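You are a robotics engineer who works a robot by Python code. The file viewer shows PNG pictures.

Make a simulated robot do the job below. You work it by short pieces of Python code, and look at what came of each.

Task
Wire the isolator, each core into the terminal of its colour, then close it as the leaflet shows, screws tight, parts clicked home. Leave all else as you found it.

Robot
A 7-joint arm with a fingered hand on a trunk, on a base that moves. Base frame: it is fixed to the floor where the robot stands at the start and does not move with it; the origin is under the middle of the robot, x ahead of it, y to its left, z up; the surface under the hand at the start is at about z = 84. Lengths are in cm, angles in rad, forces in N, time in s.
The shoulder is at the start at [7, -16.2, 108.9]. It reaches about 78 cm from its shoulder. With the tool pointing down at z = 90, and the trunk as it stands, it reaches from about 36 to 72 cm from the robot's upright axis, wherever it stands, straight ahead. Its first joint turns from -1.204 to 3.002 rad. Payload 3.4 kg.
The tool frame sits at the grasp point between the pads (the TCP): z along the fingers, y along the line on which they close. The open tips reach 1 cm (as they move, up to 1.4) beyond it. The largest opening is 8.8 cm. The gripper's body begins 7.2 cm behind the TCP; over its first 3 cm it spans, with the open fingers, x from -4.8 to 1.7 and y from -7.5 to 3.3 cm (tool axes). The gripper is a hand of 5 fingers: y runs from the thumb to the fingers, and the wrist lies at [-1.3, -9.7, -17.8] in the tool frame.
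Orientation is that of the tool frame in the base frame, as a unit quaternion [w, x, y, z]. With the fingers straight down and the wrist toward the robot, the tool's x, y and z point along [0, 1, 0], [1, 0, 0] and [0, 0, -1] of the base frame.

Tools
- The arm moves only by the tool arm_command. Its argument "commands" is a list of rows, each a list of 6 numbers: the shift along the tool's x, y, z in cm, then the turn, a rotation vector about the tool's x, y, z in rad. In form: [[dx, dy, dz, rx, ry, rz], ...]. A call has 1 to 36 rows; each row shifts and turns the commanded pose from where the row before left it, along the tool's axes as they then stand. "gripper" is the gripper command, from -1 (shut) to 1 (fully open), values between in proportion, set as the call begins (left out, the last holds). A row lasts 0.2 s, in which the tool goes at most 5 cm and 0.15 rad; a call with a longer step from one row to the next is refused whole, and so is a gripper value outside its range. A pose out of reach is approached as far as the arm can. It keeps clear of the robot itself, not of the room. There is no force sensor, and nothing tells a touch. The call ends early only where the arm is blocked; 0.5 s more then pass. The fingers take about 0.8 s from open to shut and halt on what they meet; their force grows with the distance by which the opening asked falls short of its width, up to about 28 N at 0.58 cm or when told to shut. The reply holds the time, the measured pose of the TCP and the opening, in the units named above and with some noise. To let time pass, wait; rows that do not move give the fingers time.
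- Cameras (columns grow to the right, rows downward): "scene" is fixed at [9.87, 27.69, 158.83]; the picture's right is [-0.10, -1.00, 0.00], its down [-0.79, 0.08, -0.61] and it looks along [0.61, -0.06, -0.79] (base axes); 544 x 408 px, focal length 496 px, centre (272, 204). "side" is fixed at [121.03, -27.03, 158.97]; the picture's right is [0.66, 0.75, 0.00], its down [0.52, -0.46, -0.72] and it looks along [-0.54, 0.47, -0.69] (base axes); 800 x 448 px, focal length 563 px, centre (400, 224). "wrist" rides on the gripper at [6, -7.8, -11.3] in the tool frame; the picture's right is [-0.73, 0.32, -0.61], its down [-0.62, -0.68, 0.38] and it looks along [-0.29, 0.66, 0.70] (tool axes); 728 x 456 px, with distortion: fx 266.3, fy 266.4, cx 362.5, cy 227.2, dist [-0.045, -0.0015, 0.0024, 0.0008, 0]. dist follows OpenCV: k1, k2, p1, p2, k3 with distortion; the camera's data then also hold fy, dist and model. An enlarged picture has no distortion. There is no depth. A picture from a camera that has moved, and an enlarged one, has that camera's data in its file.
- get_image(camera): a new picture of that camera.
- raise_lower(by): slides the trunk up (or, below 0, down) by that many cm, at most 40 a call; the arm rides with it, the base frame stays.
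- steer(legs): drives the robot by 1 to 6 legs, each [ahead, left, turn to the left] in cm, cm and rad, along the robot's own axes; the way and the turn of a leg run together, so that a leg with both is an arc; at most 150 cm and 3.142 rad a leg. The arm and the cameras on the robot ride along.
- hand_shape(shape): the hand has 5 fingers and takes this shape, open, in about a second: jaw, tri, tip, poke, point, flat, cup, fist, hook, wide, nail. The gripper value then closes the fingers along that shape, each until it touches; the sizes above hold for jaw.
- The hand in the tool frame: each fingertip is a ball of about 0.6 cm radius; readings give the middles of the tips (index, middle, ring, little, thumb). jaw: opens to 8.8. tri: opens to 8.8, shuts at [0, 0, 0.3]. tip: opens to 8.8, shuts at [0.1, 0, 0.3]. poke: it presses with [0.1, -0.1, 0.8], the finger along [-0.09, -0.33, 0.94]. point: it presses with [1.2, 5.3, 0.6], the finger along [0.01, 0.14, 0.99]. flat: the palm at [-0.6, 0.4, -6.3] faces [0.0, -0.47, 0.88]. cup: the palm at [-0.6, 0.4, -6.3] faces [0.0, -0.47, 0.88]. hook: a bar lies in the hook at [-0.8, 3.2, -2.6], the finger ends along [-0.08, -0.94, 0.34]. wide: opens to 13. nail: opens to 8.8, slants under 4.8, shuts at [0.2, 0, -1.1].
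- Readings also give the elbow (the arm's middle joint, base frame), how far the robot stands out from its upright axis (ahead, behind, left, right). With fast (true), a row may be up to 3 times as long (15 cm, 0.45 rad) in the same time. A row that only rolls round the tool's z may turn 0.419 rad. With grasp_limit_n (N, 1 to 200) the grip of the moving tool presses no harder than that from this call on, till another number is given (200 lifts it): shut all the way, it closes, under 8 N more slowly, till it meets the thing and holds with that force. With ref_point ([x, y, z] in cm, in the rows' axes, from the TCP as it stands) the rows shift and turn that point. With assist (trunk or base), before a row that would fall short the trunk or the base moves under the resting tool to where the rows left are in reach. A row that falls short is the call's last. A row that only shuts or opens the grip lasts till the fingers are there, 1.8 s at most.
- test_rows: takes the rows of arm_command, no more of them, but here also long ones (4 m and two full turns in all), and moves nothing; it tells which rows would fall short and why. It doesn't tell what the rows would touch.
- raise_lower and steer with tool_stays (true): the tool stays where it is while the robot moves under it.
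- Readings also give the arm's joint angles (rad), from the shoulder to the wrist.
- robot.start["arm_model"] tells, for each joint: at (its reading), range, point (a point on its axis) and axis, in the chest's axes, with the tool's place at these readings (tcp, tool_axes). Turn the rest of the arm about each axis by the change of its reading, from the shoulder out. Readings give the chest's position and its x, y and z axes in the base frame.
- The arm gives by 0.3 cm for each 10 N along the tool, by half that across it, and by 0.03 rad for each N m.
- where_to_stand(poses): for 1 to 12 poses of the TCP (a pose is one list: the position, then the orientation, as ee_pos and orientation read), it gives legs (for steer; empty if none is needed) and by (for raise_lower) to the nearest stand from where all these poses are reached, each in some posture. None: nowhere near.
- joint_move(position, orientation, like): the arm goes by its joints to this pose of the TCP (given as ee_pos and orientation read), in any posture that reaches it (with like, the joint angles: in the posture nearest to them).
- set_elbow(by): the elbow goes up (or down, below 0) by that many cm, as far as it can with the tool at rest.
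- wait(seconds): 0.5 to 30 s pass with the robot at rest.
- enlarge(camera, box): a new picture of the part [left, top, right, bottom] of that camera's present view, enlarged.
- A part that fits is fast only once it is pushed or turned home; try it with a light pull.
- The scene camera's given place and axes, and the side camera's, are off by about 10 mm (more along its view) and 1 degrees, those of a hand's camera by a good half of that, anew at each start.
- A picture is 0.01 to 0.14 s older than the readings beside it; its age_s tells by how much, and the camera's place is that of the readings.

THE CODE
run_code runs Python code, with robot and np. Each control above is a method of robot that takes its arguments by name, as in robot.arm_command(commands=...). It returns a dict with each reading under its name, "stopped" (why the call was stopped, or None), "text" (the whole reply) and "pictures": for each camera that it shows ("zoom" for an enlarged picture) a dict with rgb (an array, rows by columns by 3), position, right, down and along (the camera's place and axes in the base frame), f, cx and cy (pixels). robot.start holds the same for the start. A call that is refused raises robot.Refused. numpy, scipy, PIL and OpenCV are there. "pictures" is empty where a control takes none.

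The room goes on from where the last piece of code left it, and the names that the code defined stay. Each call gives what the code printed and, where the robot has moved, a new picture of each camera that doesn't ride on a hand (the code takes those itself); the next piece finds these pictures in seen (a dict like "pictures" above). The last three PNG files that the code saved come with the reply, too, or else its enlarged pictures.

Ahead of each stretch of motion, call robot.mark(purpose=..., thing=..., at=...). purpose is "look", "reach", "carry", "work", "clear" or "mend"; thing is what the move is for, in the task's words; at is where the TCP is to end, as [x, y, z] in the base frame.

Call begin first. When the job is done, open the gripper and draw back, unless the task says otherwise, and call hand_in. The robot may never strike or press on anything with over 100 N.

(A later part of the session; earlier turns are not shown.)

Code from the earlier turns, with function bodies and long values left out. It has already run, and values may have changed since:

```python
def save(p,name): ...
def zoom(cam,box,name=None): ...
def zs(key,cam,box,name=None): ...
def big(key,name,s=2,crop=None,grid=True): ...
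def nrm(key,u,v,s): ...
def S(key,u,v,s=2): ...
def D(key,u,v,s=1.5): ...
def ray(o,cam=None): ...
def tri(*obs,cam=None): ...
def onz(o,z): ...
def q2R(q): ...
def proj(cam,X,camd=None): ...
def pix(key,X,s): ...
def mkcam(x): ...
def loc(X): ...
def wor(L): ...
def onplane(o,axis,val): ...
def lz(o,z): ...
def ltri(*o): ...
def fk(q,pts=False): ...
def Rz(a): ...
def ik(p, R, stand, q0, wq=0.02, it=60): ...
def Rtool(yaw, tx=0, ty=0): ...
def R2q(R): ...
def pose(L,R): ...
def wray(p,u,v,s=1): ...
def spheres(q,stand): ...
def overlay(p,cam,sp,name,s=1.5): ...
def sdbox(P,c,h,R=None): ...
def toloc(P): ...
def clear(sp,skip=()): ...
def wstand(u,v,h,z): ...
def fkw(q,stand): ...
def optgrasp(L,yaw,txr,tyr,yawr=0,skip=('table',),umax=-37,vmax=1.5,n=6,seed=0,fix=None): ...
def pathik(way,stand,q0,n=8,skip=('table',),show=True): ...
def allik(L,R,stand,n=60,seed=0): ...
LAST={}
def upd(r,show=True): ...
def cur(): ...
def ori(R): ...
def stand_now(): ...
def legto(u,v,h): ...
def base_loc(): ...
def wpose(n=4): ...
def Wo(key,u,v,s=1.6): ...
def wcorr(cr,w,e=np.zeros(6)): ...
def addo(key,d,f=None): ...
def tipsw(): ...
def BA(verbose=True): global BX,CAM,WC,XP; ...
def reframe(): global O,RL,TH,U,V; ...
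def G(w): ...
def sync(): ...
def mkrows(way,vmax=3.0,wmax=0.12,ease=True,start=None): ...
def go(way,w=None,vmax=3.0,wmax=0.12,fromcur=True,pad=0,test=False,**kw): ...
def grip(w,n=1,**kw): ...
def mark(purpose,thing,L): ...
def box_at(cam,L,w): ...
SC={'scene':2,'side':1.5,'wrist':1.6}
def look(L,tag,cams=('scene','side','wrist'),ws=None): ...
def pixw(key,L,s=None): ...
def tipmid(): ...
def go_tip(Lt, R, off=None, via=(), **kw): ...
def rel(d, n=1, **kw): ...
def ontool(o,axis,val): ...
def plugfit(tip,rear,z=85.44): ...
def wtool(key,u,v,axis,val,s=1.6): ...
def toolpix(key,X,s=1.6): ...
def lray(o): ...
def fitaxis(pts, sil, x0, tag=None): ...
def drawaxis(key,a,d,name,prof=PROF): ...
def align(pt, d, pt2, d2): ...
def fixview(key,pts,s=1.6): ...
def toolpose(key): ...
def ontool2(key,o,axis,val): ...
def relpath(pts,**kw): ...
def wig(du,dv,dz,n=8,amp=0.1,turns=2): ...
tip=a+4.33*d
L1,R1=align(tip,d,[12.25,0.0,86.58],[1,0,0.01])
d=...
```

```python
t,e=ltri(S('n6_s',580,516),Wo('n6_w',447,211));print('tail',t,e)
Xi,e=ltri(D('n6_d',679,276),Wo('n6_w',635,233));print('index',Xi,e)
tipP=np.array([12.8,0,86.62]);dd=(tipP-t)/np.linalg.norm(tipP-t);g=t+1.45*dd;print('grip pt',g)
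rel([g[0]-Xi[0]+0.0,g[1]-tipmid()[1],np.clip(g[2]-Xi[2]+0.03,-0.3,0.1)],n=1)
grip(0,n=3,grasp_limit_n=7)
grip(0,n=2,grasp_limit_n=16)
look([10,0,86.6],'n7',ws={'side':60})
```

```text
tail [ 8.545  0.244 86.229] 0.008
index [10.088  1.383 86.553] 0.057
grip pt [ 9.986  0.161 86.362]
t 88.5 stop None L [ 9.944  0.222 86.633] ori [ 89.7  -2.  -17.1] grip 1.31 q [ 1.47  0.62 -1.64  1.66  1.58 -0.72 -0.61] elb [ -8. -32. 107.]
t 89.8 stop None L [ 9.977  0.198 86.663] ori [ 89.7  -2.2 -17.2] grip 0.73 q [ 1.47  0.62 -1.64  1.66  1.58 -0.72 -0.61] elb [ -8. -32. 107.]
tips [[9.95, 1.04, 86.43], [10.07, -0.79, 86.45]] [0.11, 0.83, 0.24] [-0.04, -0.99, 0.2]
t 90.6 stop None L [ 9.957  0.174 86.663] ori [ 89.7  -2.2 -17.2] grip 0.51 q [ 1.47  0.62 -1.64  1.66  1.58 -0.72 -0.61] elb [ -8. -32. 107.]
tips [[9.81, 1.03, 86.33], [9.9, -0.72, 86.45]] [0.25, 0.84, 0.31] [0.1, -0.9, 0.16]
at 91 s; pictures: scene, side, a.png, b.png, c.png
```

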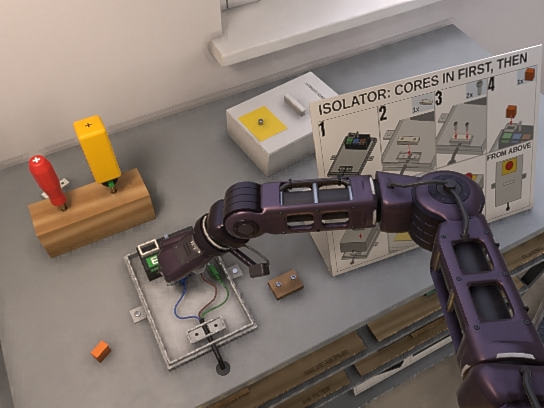

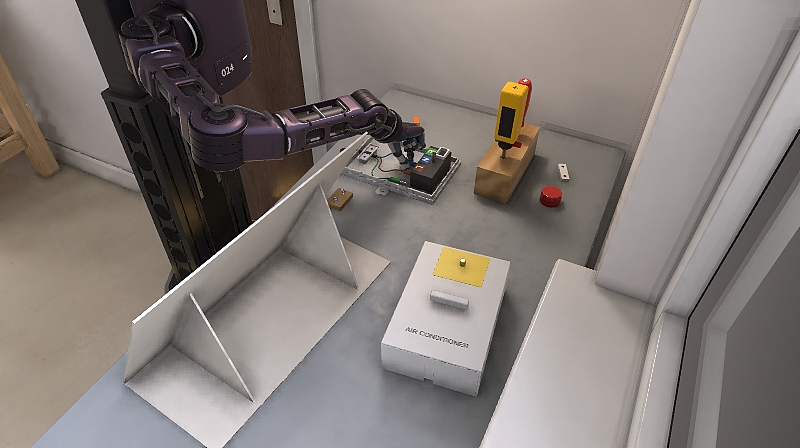

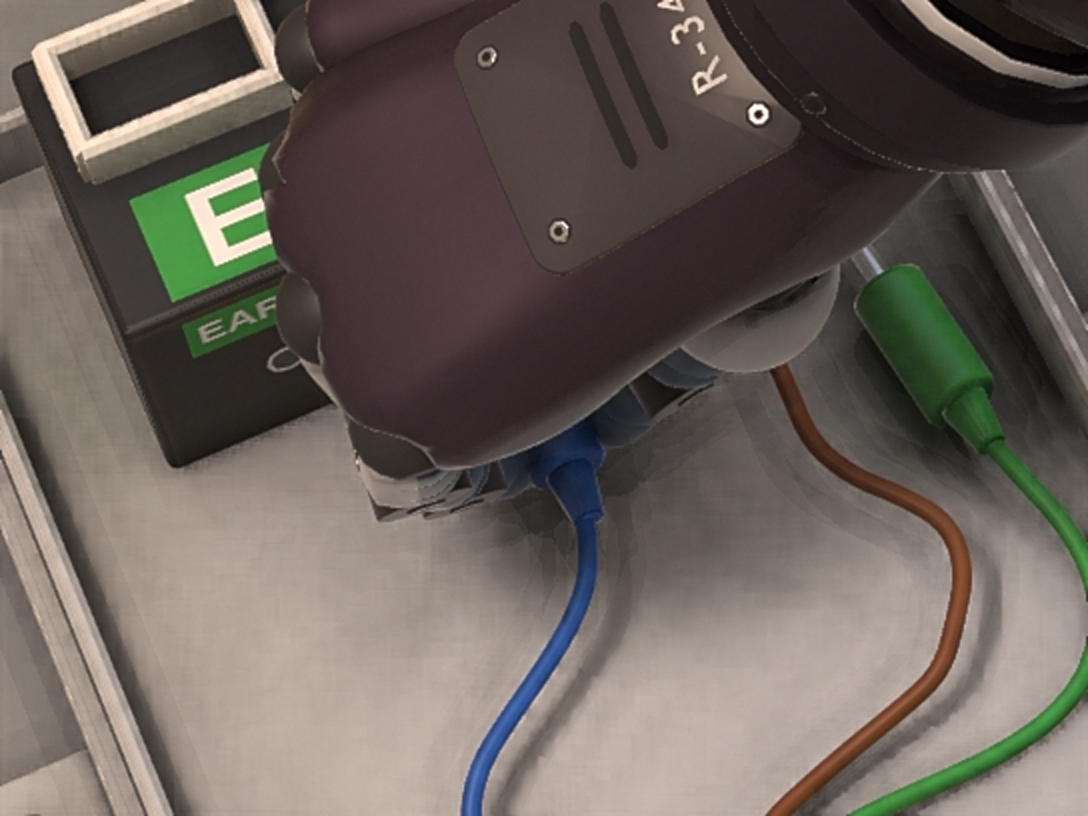

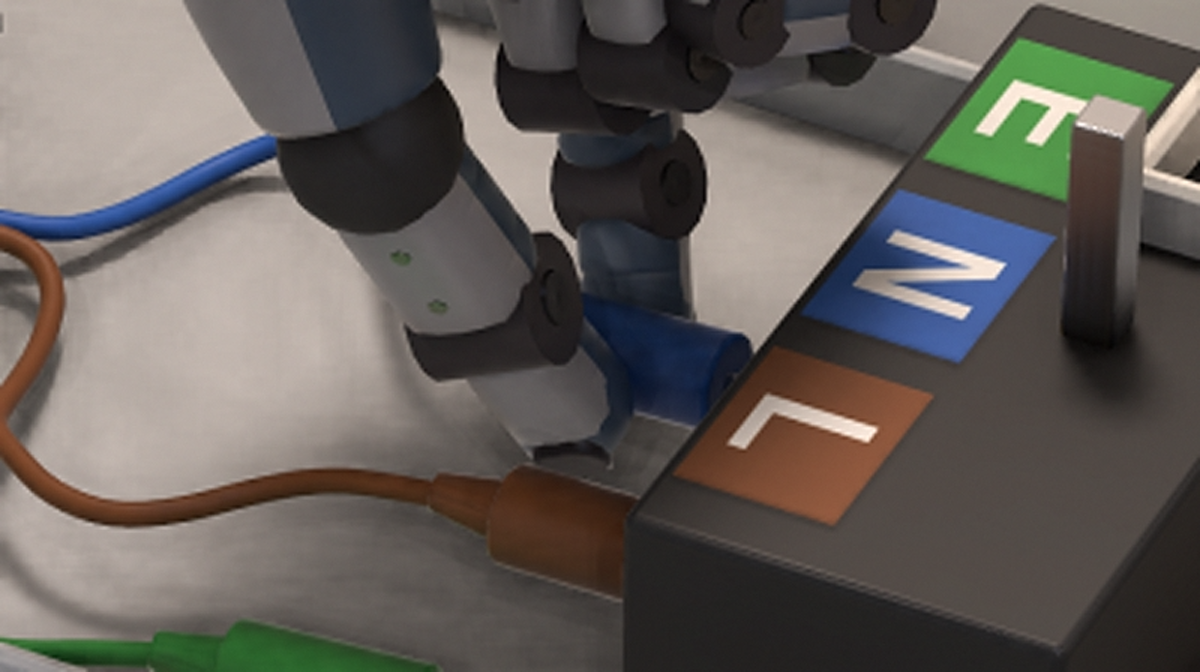

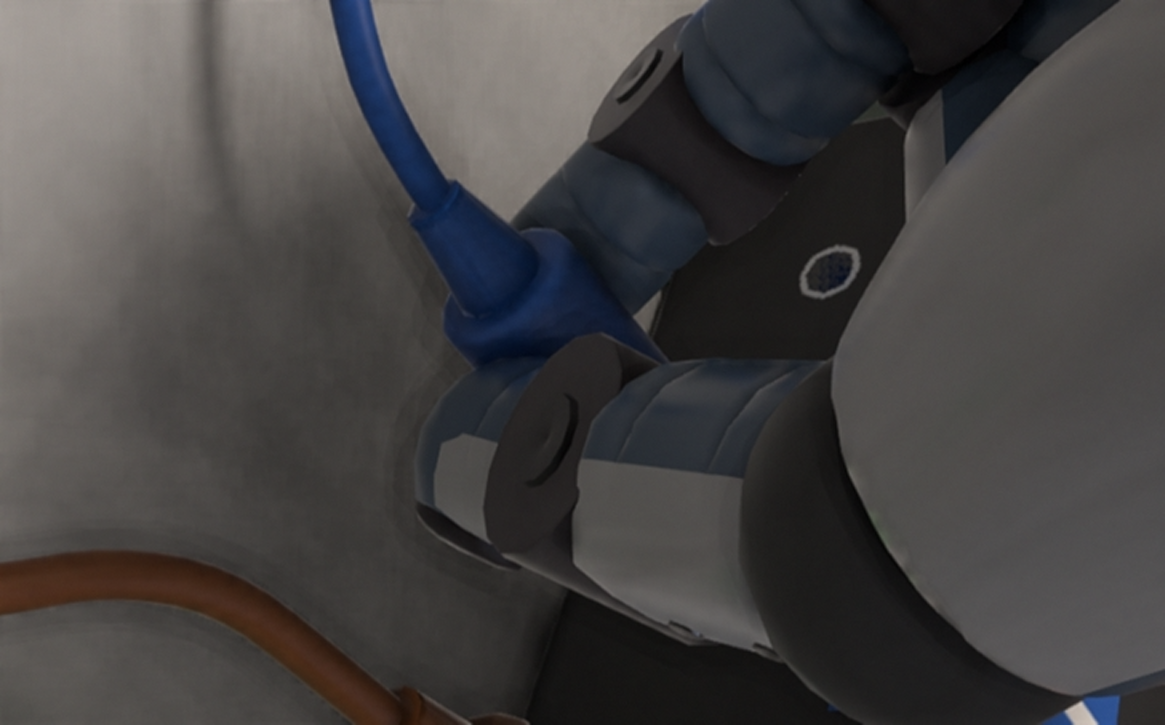

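```python
fixview('n7_w',[(830,271)])
t,e=ltri(S('n7_s',589,518),Wo('n7_w',434,203));print('tail',t,e)
tipP=np.array([t[0]+4.31,0,86.62]);dd=(tipP-t)/np.linalg.norm(tipP-t)
L1,R1=align(tipP,dd,tipP,[1,0,0]);print(L1,ori(R1))
go([(L1,R1),(L1+[0.8,0,0],R1,0.2)],vmax=0.2,wmax=0.04,pad=1,w=0,grasp_limit_n=24)
print(LAST['fingertips'],tipmid())
look([10,0,86.6],'n8',cams=('scene','wrist'))
```

```text
{'hE': (830, 271)} view fix [0.001 0.002 0.005] res [ 0. -0.]
tail [ 8.387  0.159 86.313] 0.016
[ 9.962  0.073 86.857] [ 91.7  -2.2 -13.1]
t 92.7 stop None L [10.491  0.161 86.683] ori [ 91.9  -2.  -12.6] grip 0.43 q [ 1.45  0.58 -1.59  1.54  1.75 -0.82 -0.78] elb [ -8. -31. 107.]
[[0.07, 0.82, 0.29], [-0.69, -0.16, -4.84], [-2.28, -0.35, -5.47], [-3.07, -0.55, -5.88], [0.22, -0.84, 0.17]] [10.4    0.156 86.426]
at 93 s; pictures: scene, side, a.png, b.png
```

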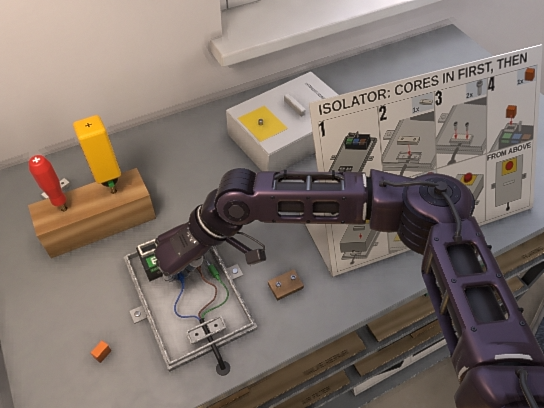

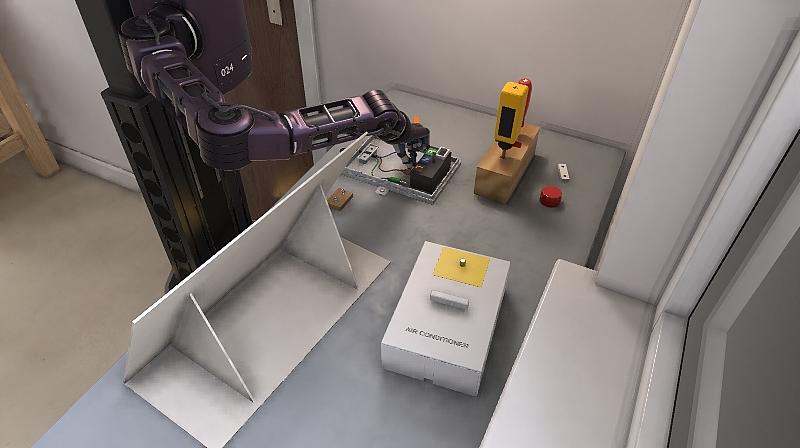

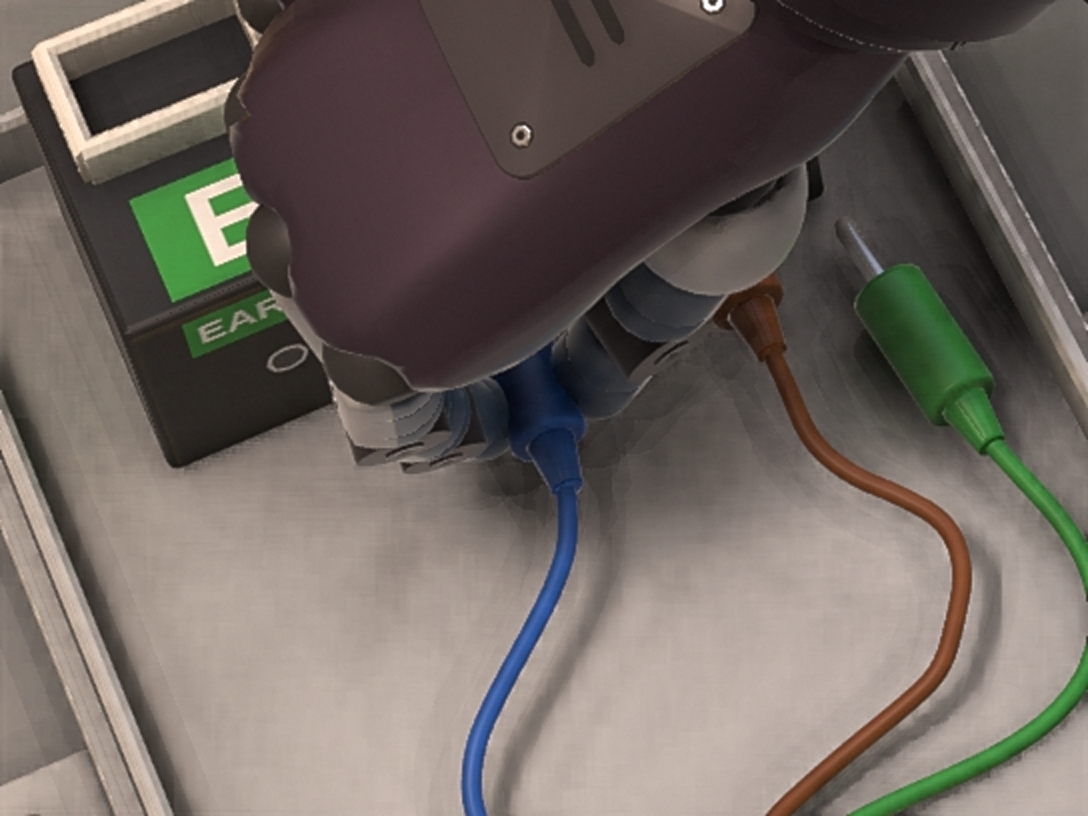

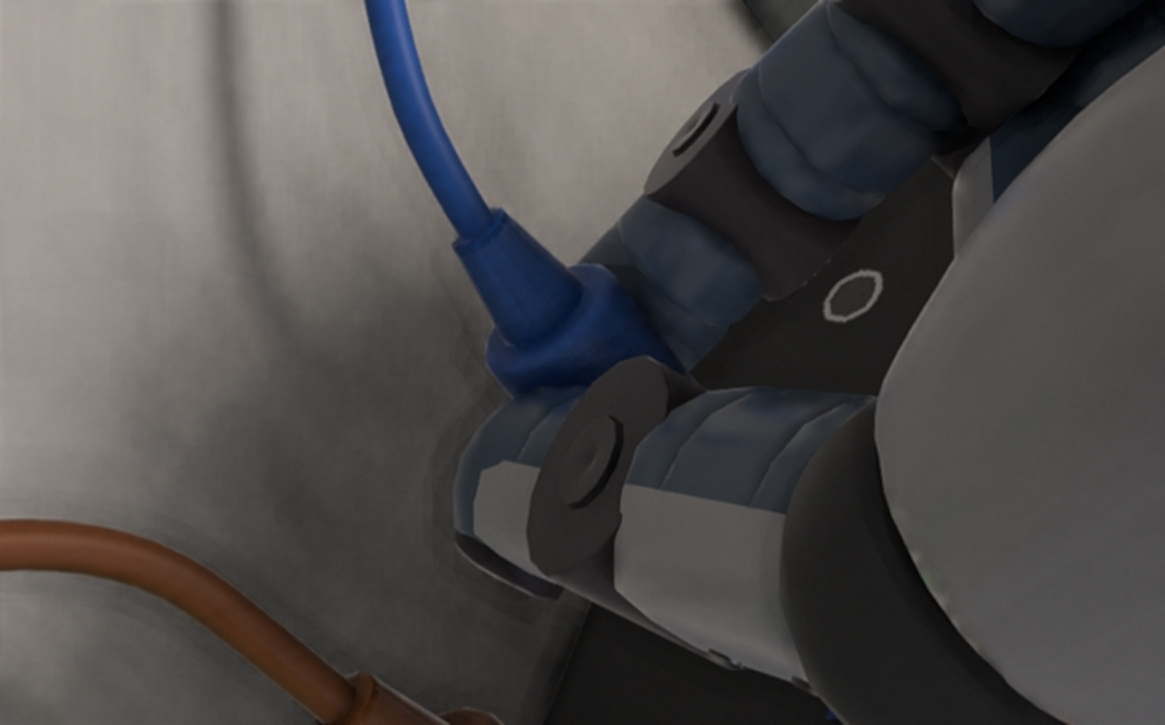

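```python
fixview('n8_w',[(853,295)])
t,e=ltri(S('n8_s',568,488),Wo('n8_w',479,230));print('tail',t,e)
dv=-t[1]*0.7;dz=(86.62-t[2])*0.7;du=9.53-t[0]+0.5;print(du,dv,dz)
relpath(np.array([[0.15,dv,dz],[0.4,dv-0.03,dz],[0.65,dv-0.05,dz],[0.9,dv-0.05,dz],[du,dv-0.05,dz],[du,dv-0.05,dz]]))
print(LAST['fingertips'],tipmid())
look([10,0,86.6],'n9',cams=('scene','wrist'))
```

```text
{'hE': (853, 295)} view fix [0.04  0.023 0.073] res [ 0.6 -0. ]
tail [ 8.839  0.261 86.533] 0.006
1.1910789377326854 -0.18284235617929911 0.06110001777616816
t 94.0 stop None L [11.392 -0.121 86.853] ori [ 92.1  -1.8 -12.4] grip 0.43 q [ 1.48  0.57 -1.61  1.48  1.82 -0.83 -0.84] elb [ -7. -30. 107.]
[[0.12, 0.84, 0.35], [-0.69, -0.16, -4.84], [-2.28, -0.35, -5.47], [-3.07, -0.55, -5.88], [0.22, -0.84, 0.17]] [11.281 -0.116 86.562]
at 94 s; pictures: scene, side, a.png, b.png
```

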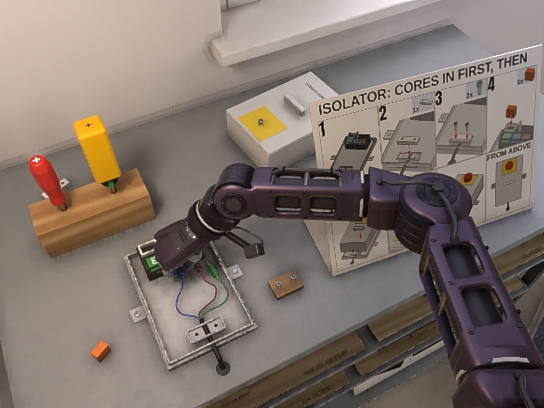

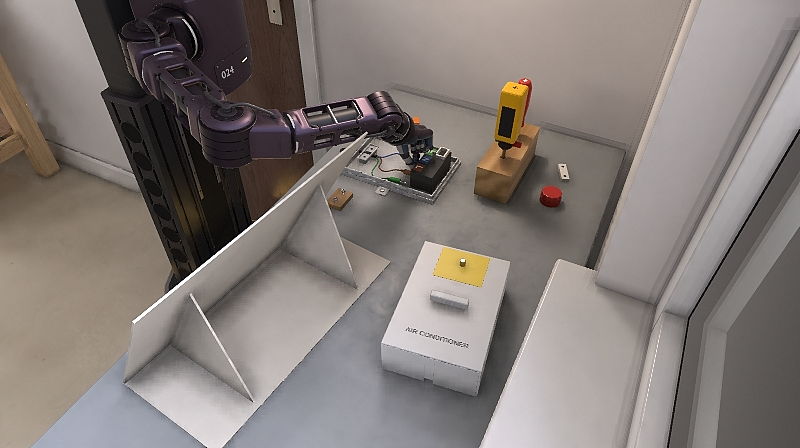

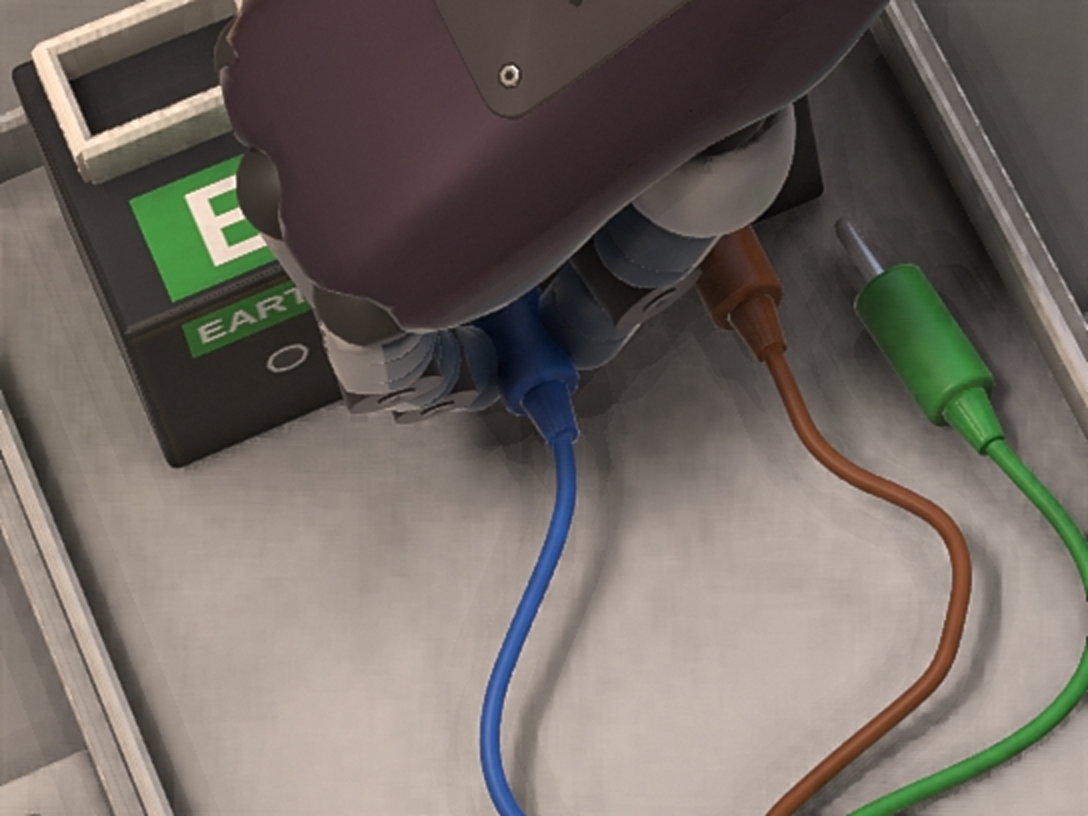

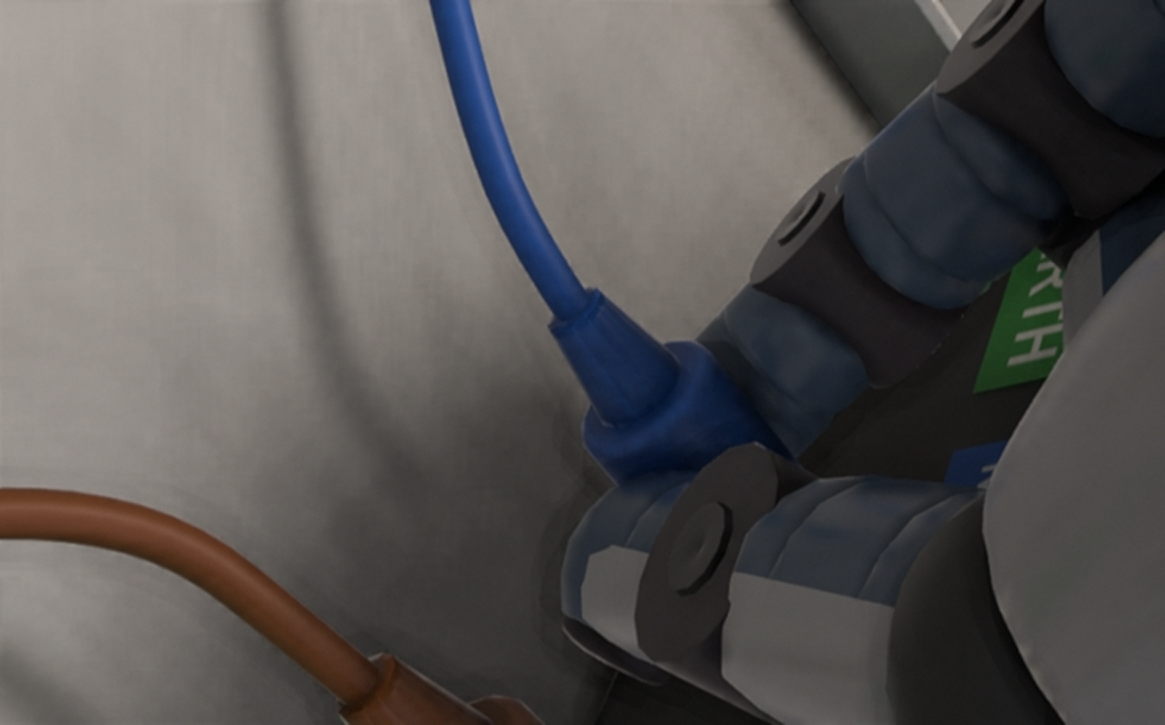

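```python
t,e=ltri(S('n9_s',564,439),Wo('n9_w',575,311));print('tail',t,e,'brown',ltri(S('n9_s',771,355),Wo('n9_w',364,682)))
rel([-1.15,0.08,-0.03],n=4)
look([10,0,86.6],'n10',cams=('scene','wrist'))
cG,dG=plugfit(S('n9_s',843,223),S('n9_s',991,445));tG=cG-1.93*dG
for pw in[(300,628),(200,555),(100,519)]:
    c,dd=lray(Wo('n9_w',*pw));best=min([(ltri(Wo('n9_w',*pw),S('n9_s',*ps))[::-1]+(ps,)) for ps in[(778,370),(785,387),(792,405),(801,425),(813,443),(828,459),(845,470),(865,479),(885,487)]],key=lambda x:x[0]);print(best)
```

```text
tail [ 9.478  0.05  86.832] 0.058 brown (array([ 9.412, -2.999, 86.802]), np.float64(0.049))
t 95.2 stop None L [11.045 -0.044 86.743] ori [ 91.7  -2.  -13. ] grip 0.43 q [ 1.49  0.58 -1.62  1.53  1.78 -0.8  -0.79] elb [ -8. -31. 107.]
tip [11.665 -4.94  85.44 ] rear [ 7.392 -5.366 85.44 ] len 4.294953810101136 yaw 5.695170096869479
(np.float64(0.06), array([ 8.919, -2.986, 86.71 ]), (785, 387))
(np.float64(0.008), array([ 8.308, -2.97 , 86.527]), (801, 425))
(np.float64(0.023), array([ 7.771, -3.12 , 86.33 ]), (828, 459))
at 95 s; pictures: scene, side, a.png, b.png
```

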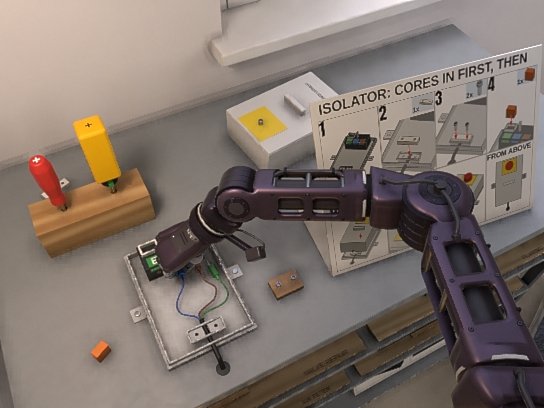

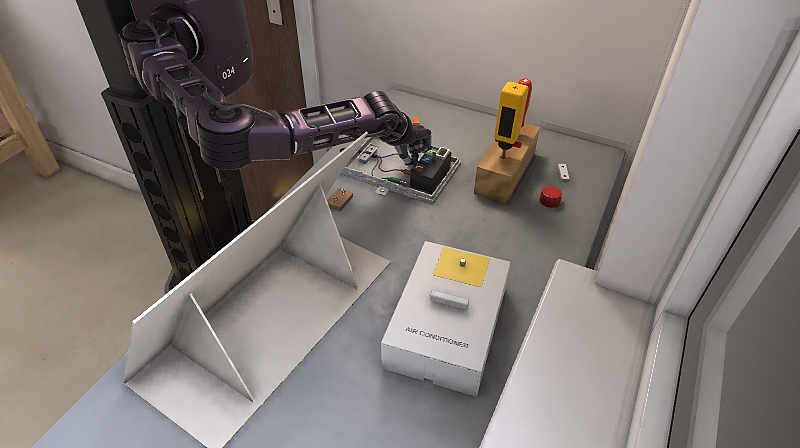

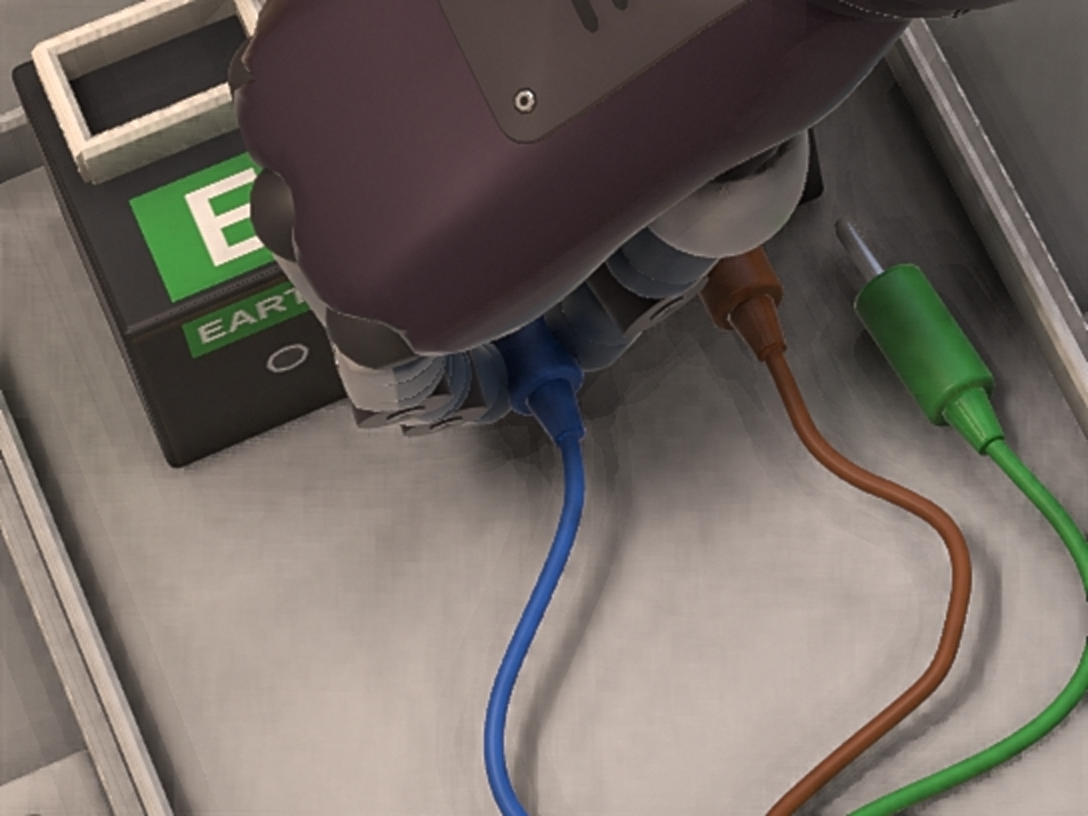

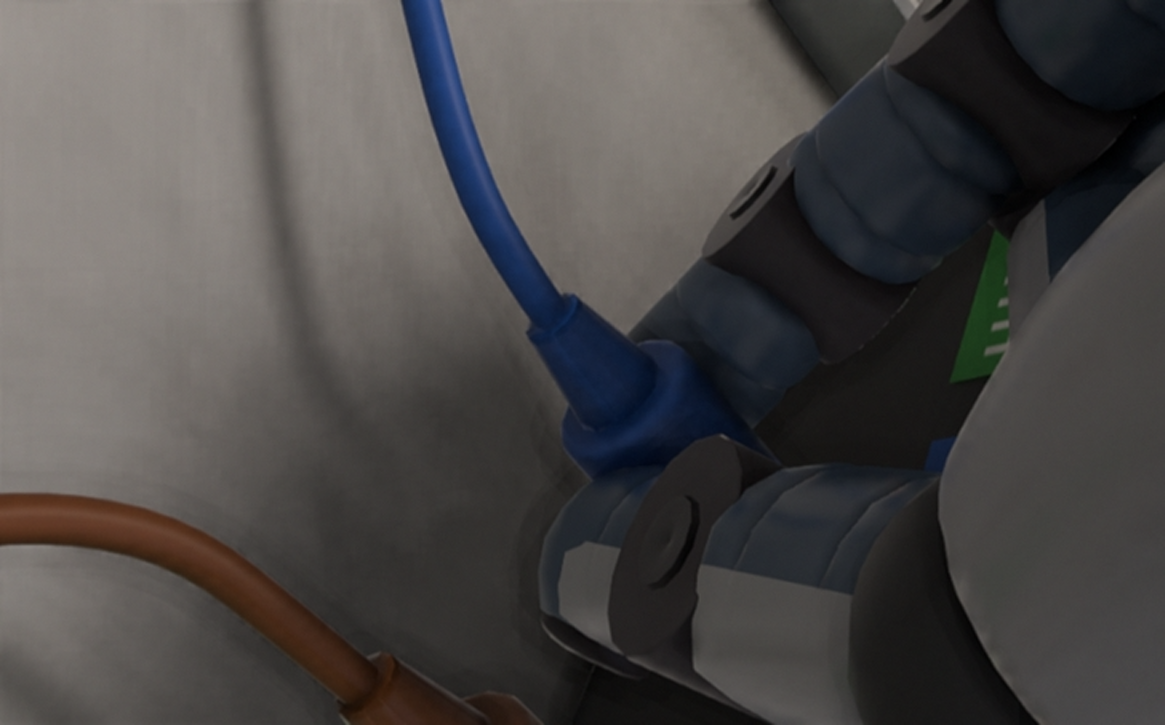

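```python
mark('clear','blue core',[10.4,0,88.5])
rel([0.15,0,0],n=1,gripper=G(1.35),grasp_limit_n=5)
grip(1.35)
p,R=cur()
go([(loc(p)+[-0.6,0,1.7],Rtool(93,-2,-16))],vmax=0.9)
gG=tG+1.35*dG;print(gG)
mark('reach','green core',gG+[0,0.8,0.4])
Rg=Rtool(96,-2,-18)
go_tip([gG[0]+0.15,-5.92,87.2],Rg,off=[0,-0.95,0.3],via=[([9.0,-5.0,88.2],Rg,1.3)],w=0.6,vmax=0.6,pad=4)
print(LAST['fingertips'],np.round([loc(t) for t in tipsw()],2)[[0,4]])
look([9,-4.5,86.2],'g0',ws={'side':60})
```

```text
t 95.8 stop None L [10.952 -0.114 86.613] ori [ 91.8  -2.  -12.9] grip 1.04 q [ 1.49  0.58 -1.62  1.53  1.79 -0.8  -0.79] elb [ -8. -31. 107.]
t 96.5 stop None L [10.956 -0.105 86.593] ori [ 91.8  -2.1 -12.8] grip 1.11 q [ 1.49  0.58 -1.62  1.53  1.79 -0.8  -0.79] elb [ -8. -31. 107.]
tips [[11.06, 1.19, 86.25], [10.98, -1.44, 86.29]] [-0.06, 1.28, 0.41] [0.07, -1.35, 0.24]
t 97.9 stop None L [10.201  0.031 88.343] ori [ 93.   -2.1 -16.1] grip 1.06 q [ 1.52  0.62 -1.62  1.62  1.73 -0.78 -0.74] elb [ -8. -32. 108.]
[ 8.735 -5.232 85.44 ]
t 100.6 stop None L [ 8.942 -5.115 87.493] ori [ 95.6  -1.8 -17.9] grip 0.58 q [ 1.48  0.78 -1.6   1.71  1.77 -0.79 -0.9 ] elb [-11. -36. 107.]
  tipmid [ 9.004 -5.13  87.175] aim [ 8.885 -5.92  87.2  ]
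[[0.1, 0.93, 0.39], [-0.76, -0.27, -4.04], [-2.08, -0.57, -4.58], [-3.17, -0.68, -5.21], [-0.02, -0.99, 0.25]] [[ 8.87 -4.18 87.12]
 [ 9.13 -6.08 87.23]]
at 101 s; pictures: scene, side, a.png, b.png, c.png
```

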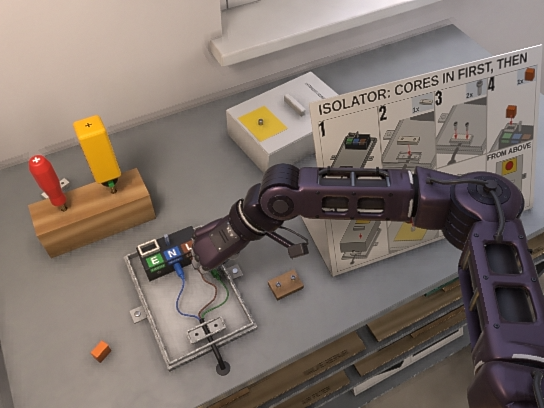

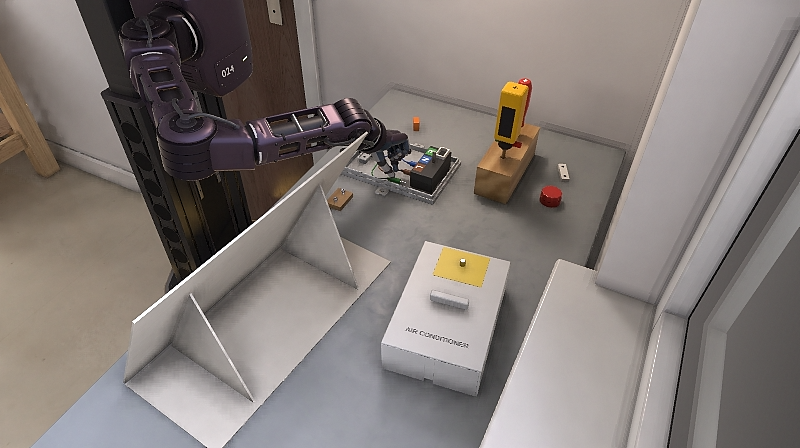

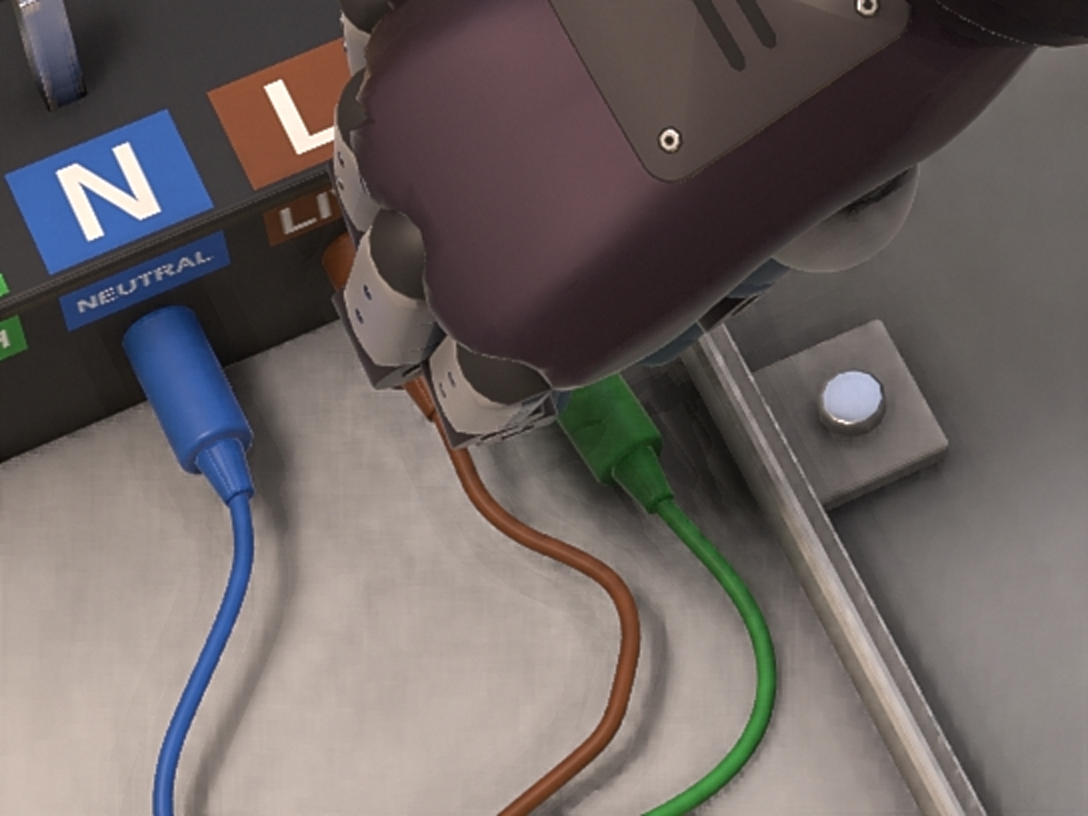

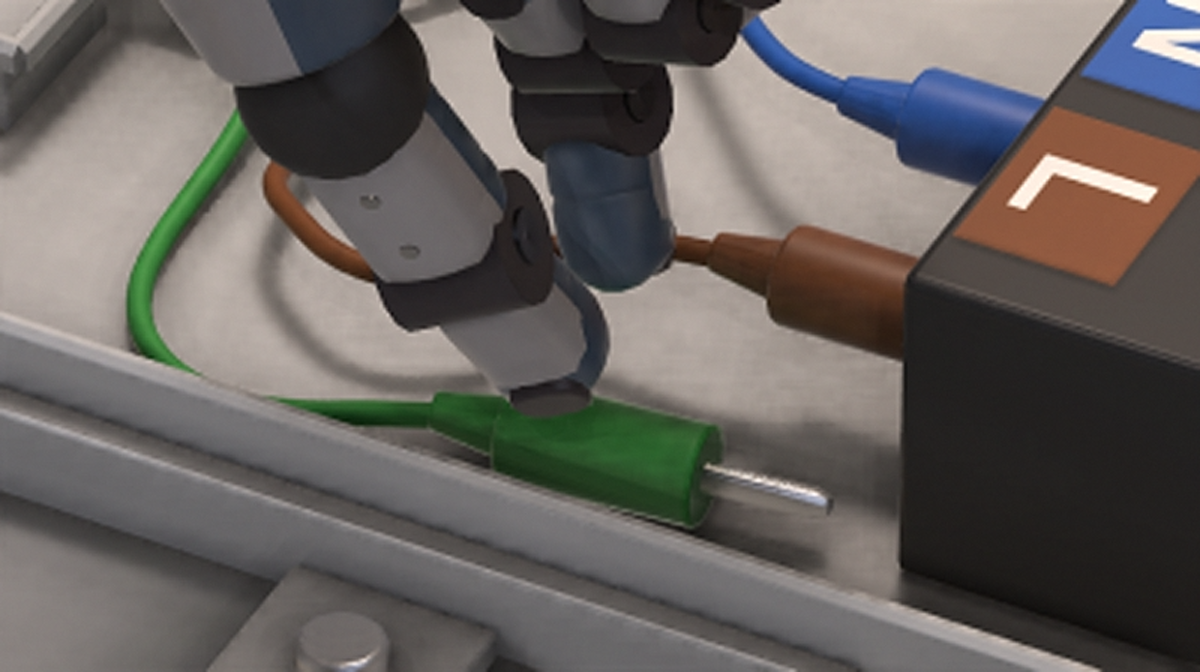

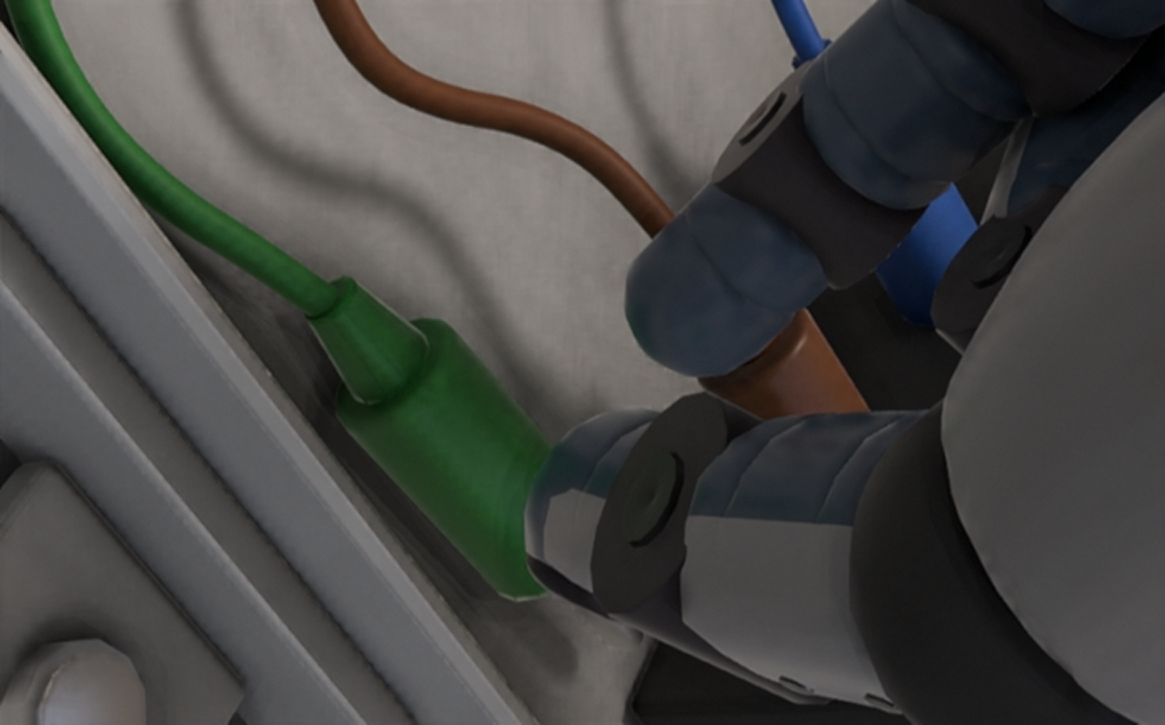

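```python
look(np.array([9.0,-4.6,86.0]),'g1')
print(SC, tG,dG,gG)
```

```text
{'scene': 2, 'side': 1.5, 'wrist': 1.6} [ 7.392 -5.366 85.44 ] [0.995 0.099 0.   ] [ 8.735 -5.232 85.44 ]
at 101 s; pictures: a.png, b.png, c.png
```

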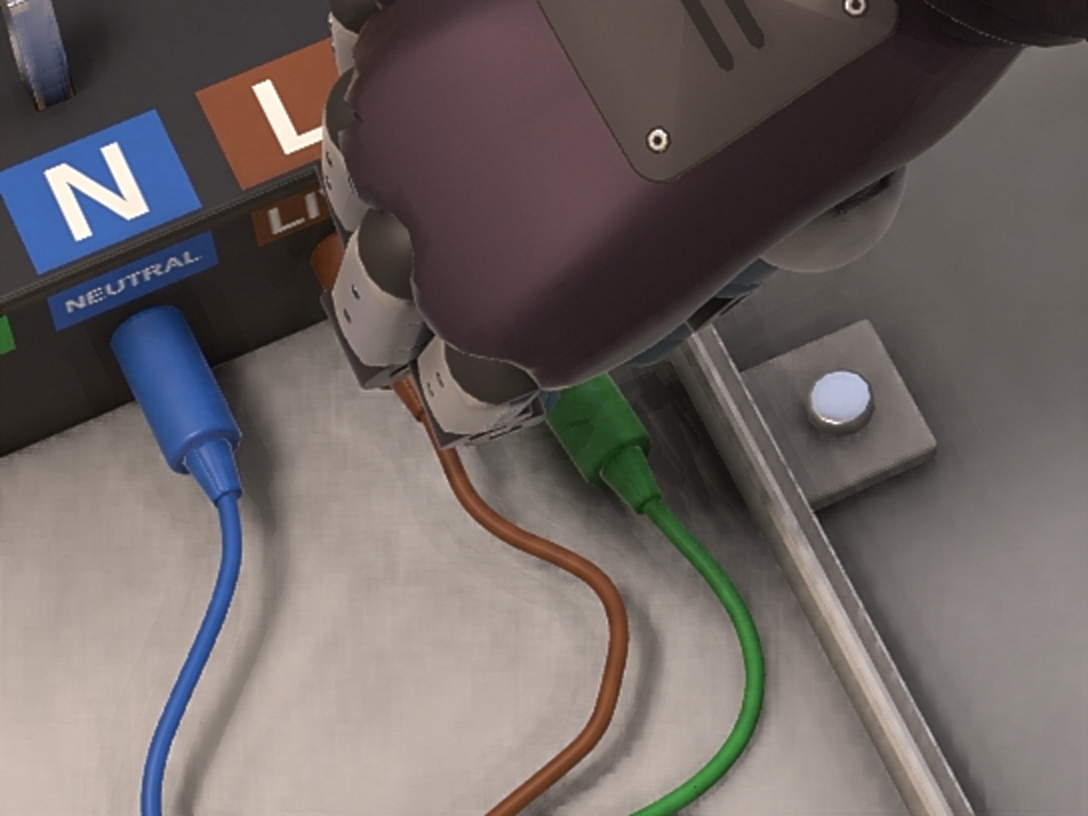

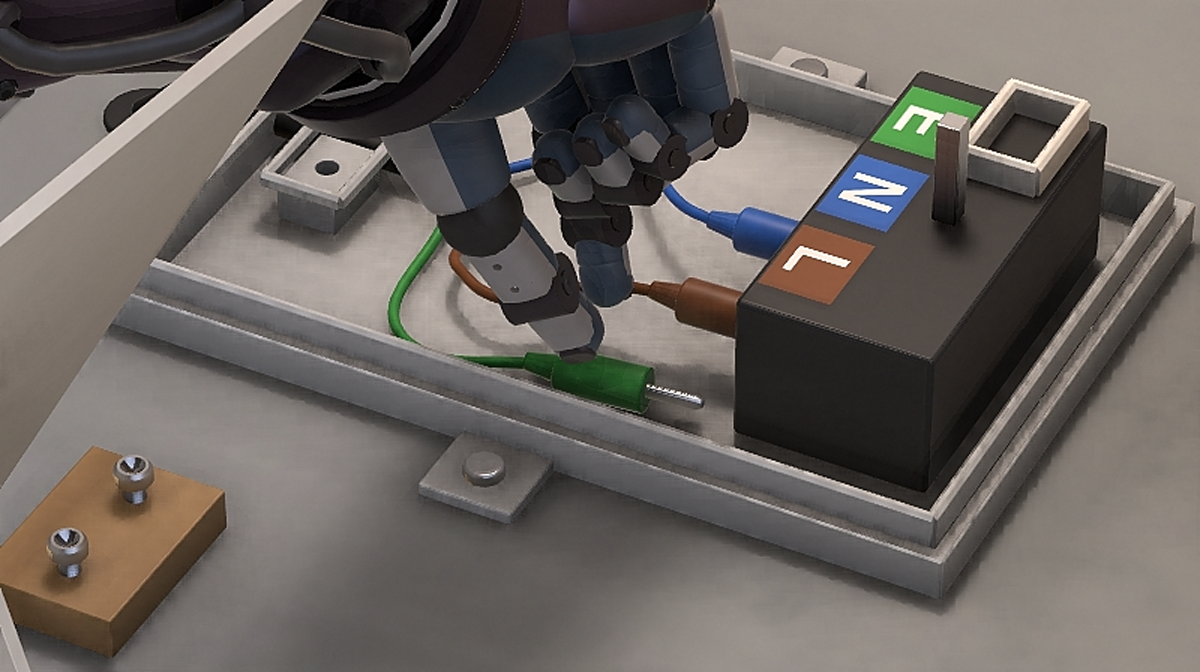

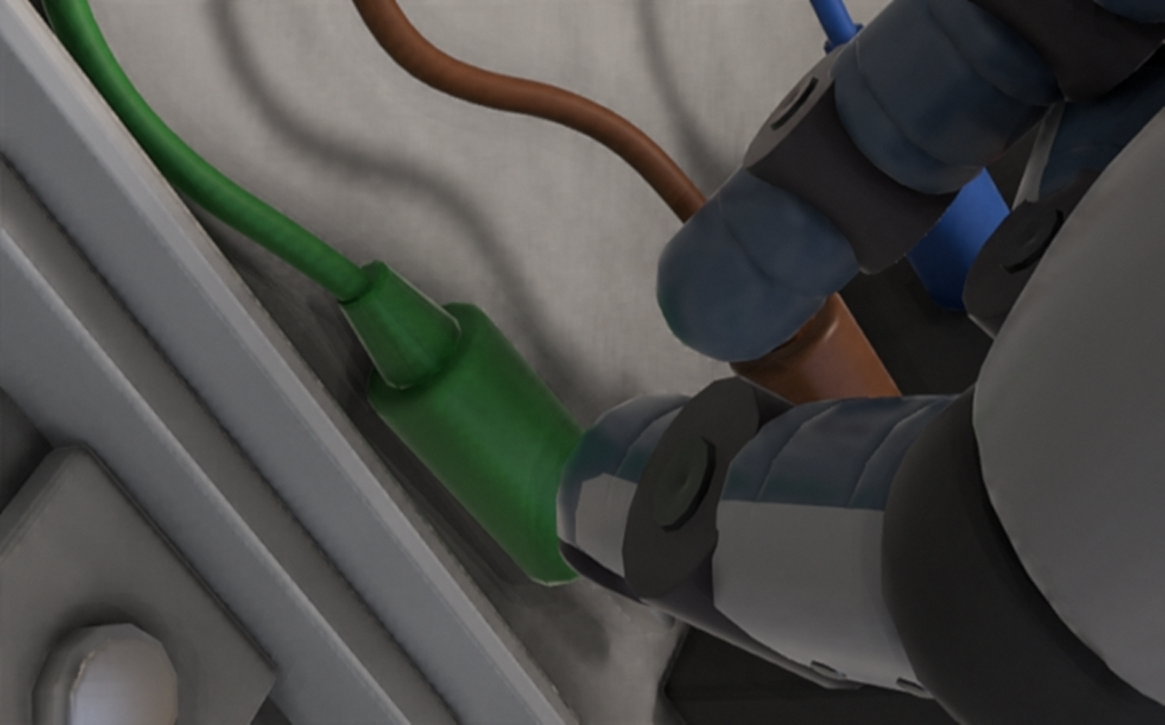

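```python
print(ltri(D('g1_d',606,280),Wo('g1_w',722,297)))
FT=tipsw();print(loc(FT[0]),loc(FT[4]))
for k in ['g1_d','g1_w']:
    for i in (0,4):
        print(k,i,pixw(k,loc(FT[i])), pixw(k,loc(FT[i])+np.array([-0.12,0,0.15])))
print(ltri(D('g1_d',705,404),S('g1_s',560,340)))
print(ltri(D('g1_d',526,362),S('g1_s',652,503),Wo('g1_w',360,285)))
```

```text
(array([ 8.801, -4.173, 87.291]), np.float64(0.112))
[ 8.874 -4.175 87.12 ] [ 9.133 -6.084 87.231]
g1_d 0 [607. 292.] [603. 285.]
g1_d 4 [579. 337.] [574. 331.]
g1_w 0 [720. 299.] [729. 285.]
g1_w 4 [657. 515.] [666. 501.]
(array([11.2  , -5.045, 84.991]), np.float64(0.618))
(array([ 7.356, -5.403, 85.36 ]), np.float64(0.085))
at 101 s; pictures: none, as the robot has not moved
```

```python
relpath([(-0.28,0.11,-0.45),(-0.3,0.11,-1.0),(-0.3,0.33,-1.13),(-0.3,0.55,-1.24),(-0.3,0.73,-1.32)])
FT=tipsw();print(loc(FT[0]),loc(FT[4]))
look(np.array([9.0,-4.6,86.0]),'g2')
```

```text
t 101.9 stop None L [ 8.507 -4.408 86.413] ori [ 95.7  -1.8 -17.8] grip 0.58 q [ 1.45  0.76 -1.61  1.72  1.73 -0.76 -0.87] elb [-11. -36. 107.]
[ 8.437 -3.469 86.04 ] [ 8.7   -5.376 86.15 ]
at 102 s; pictures: scene, side, a.png, b.png, c.png
```

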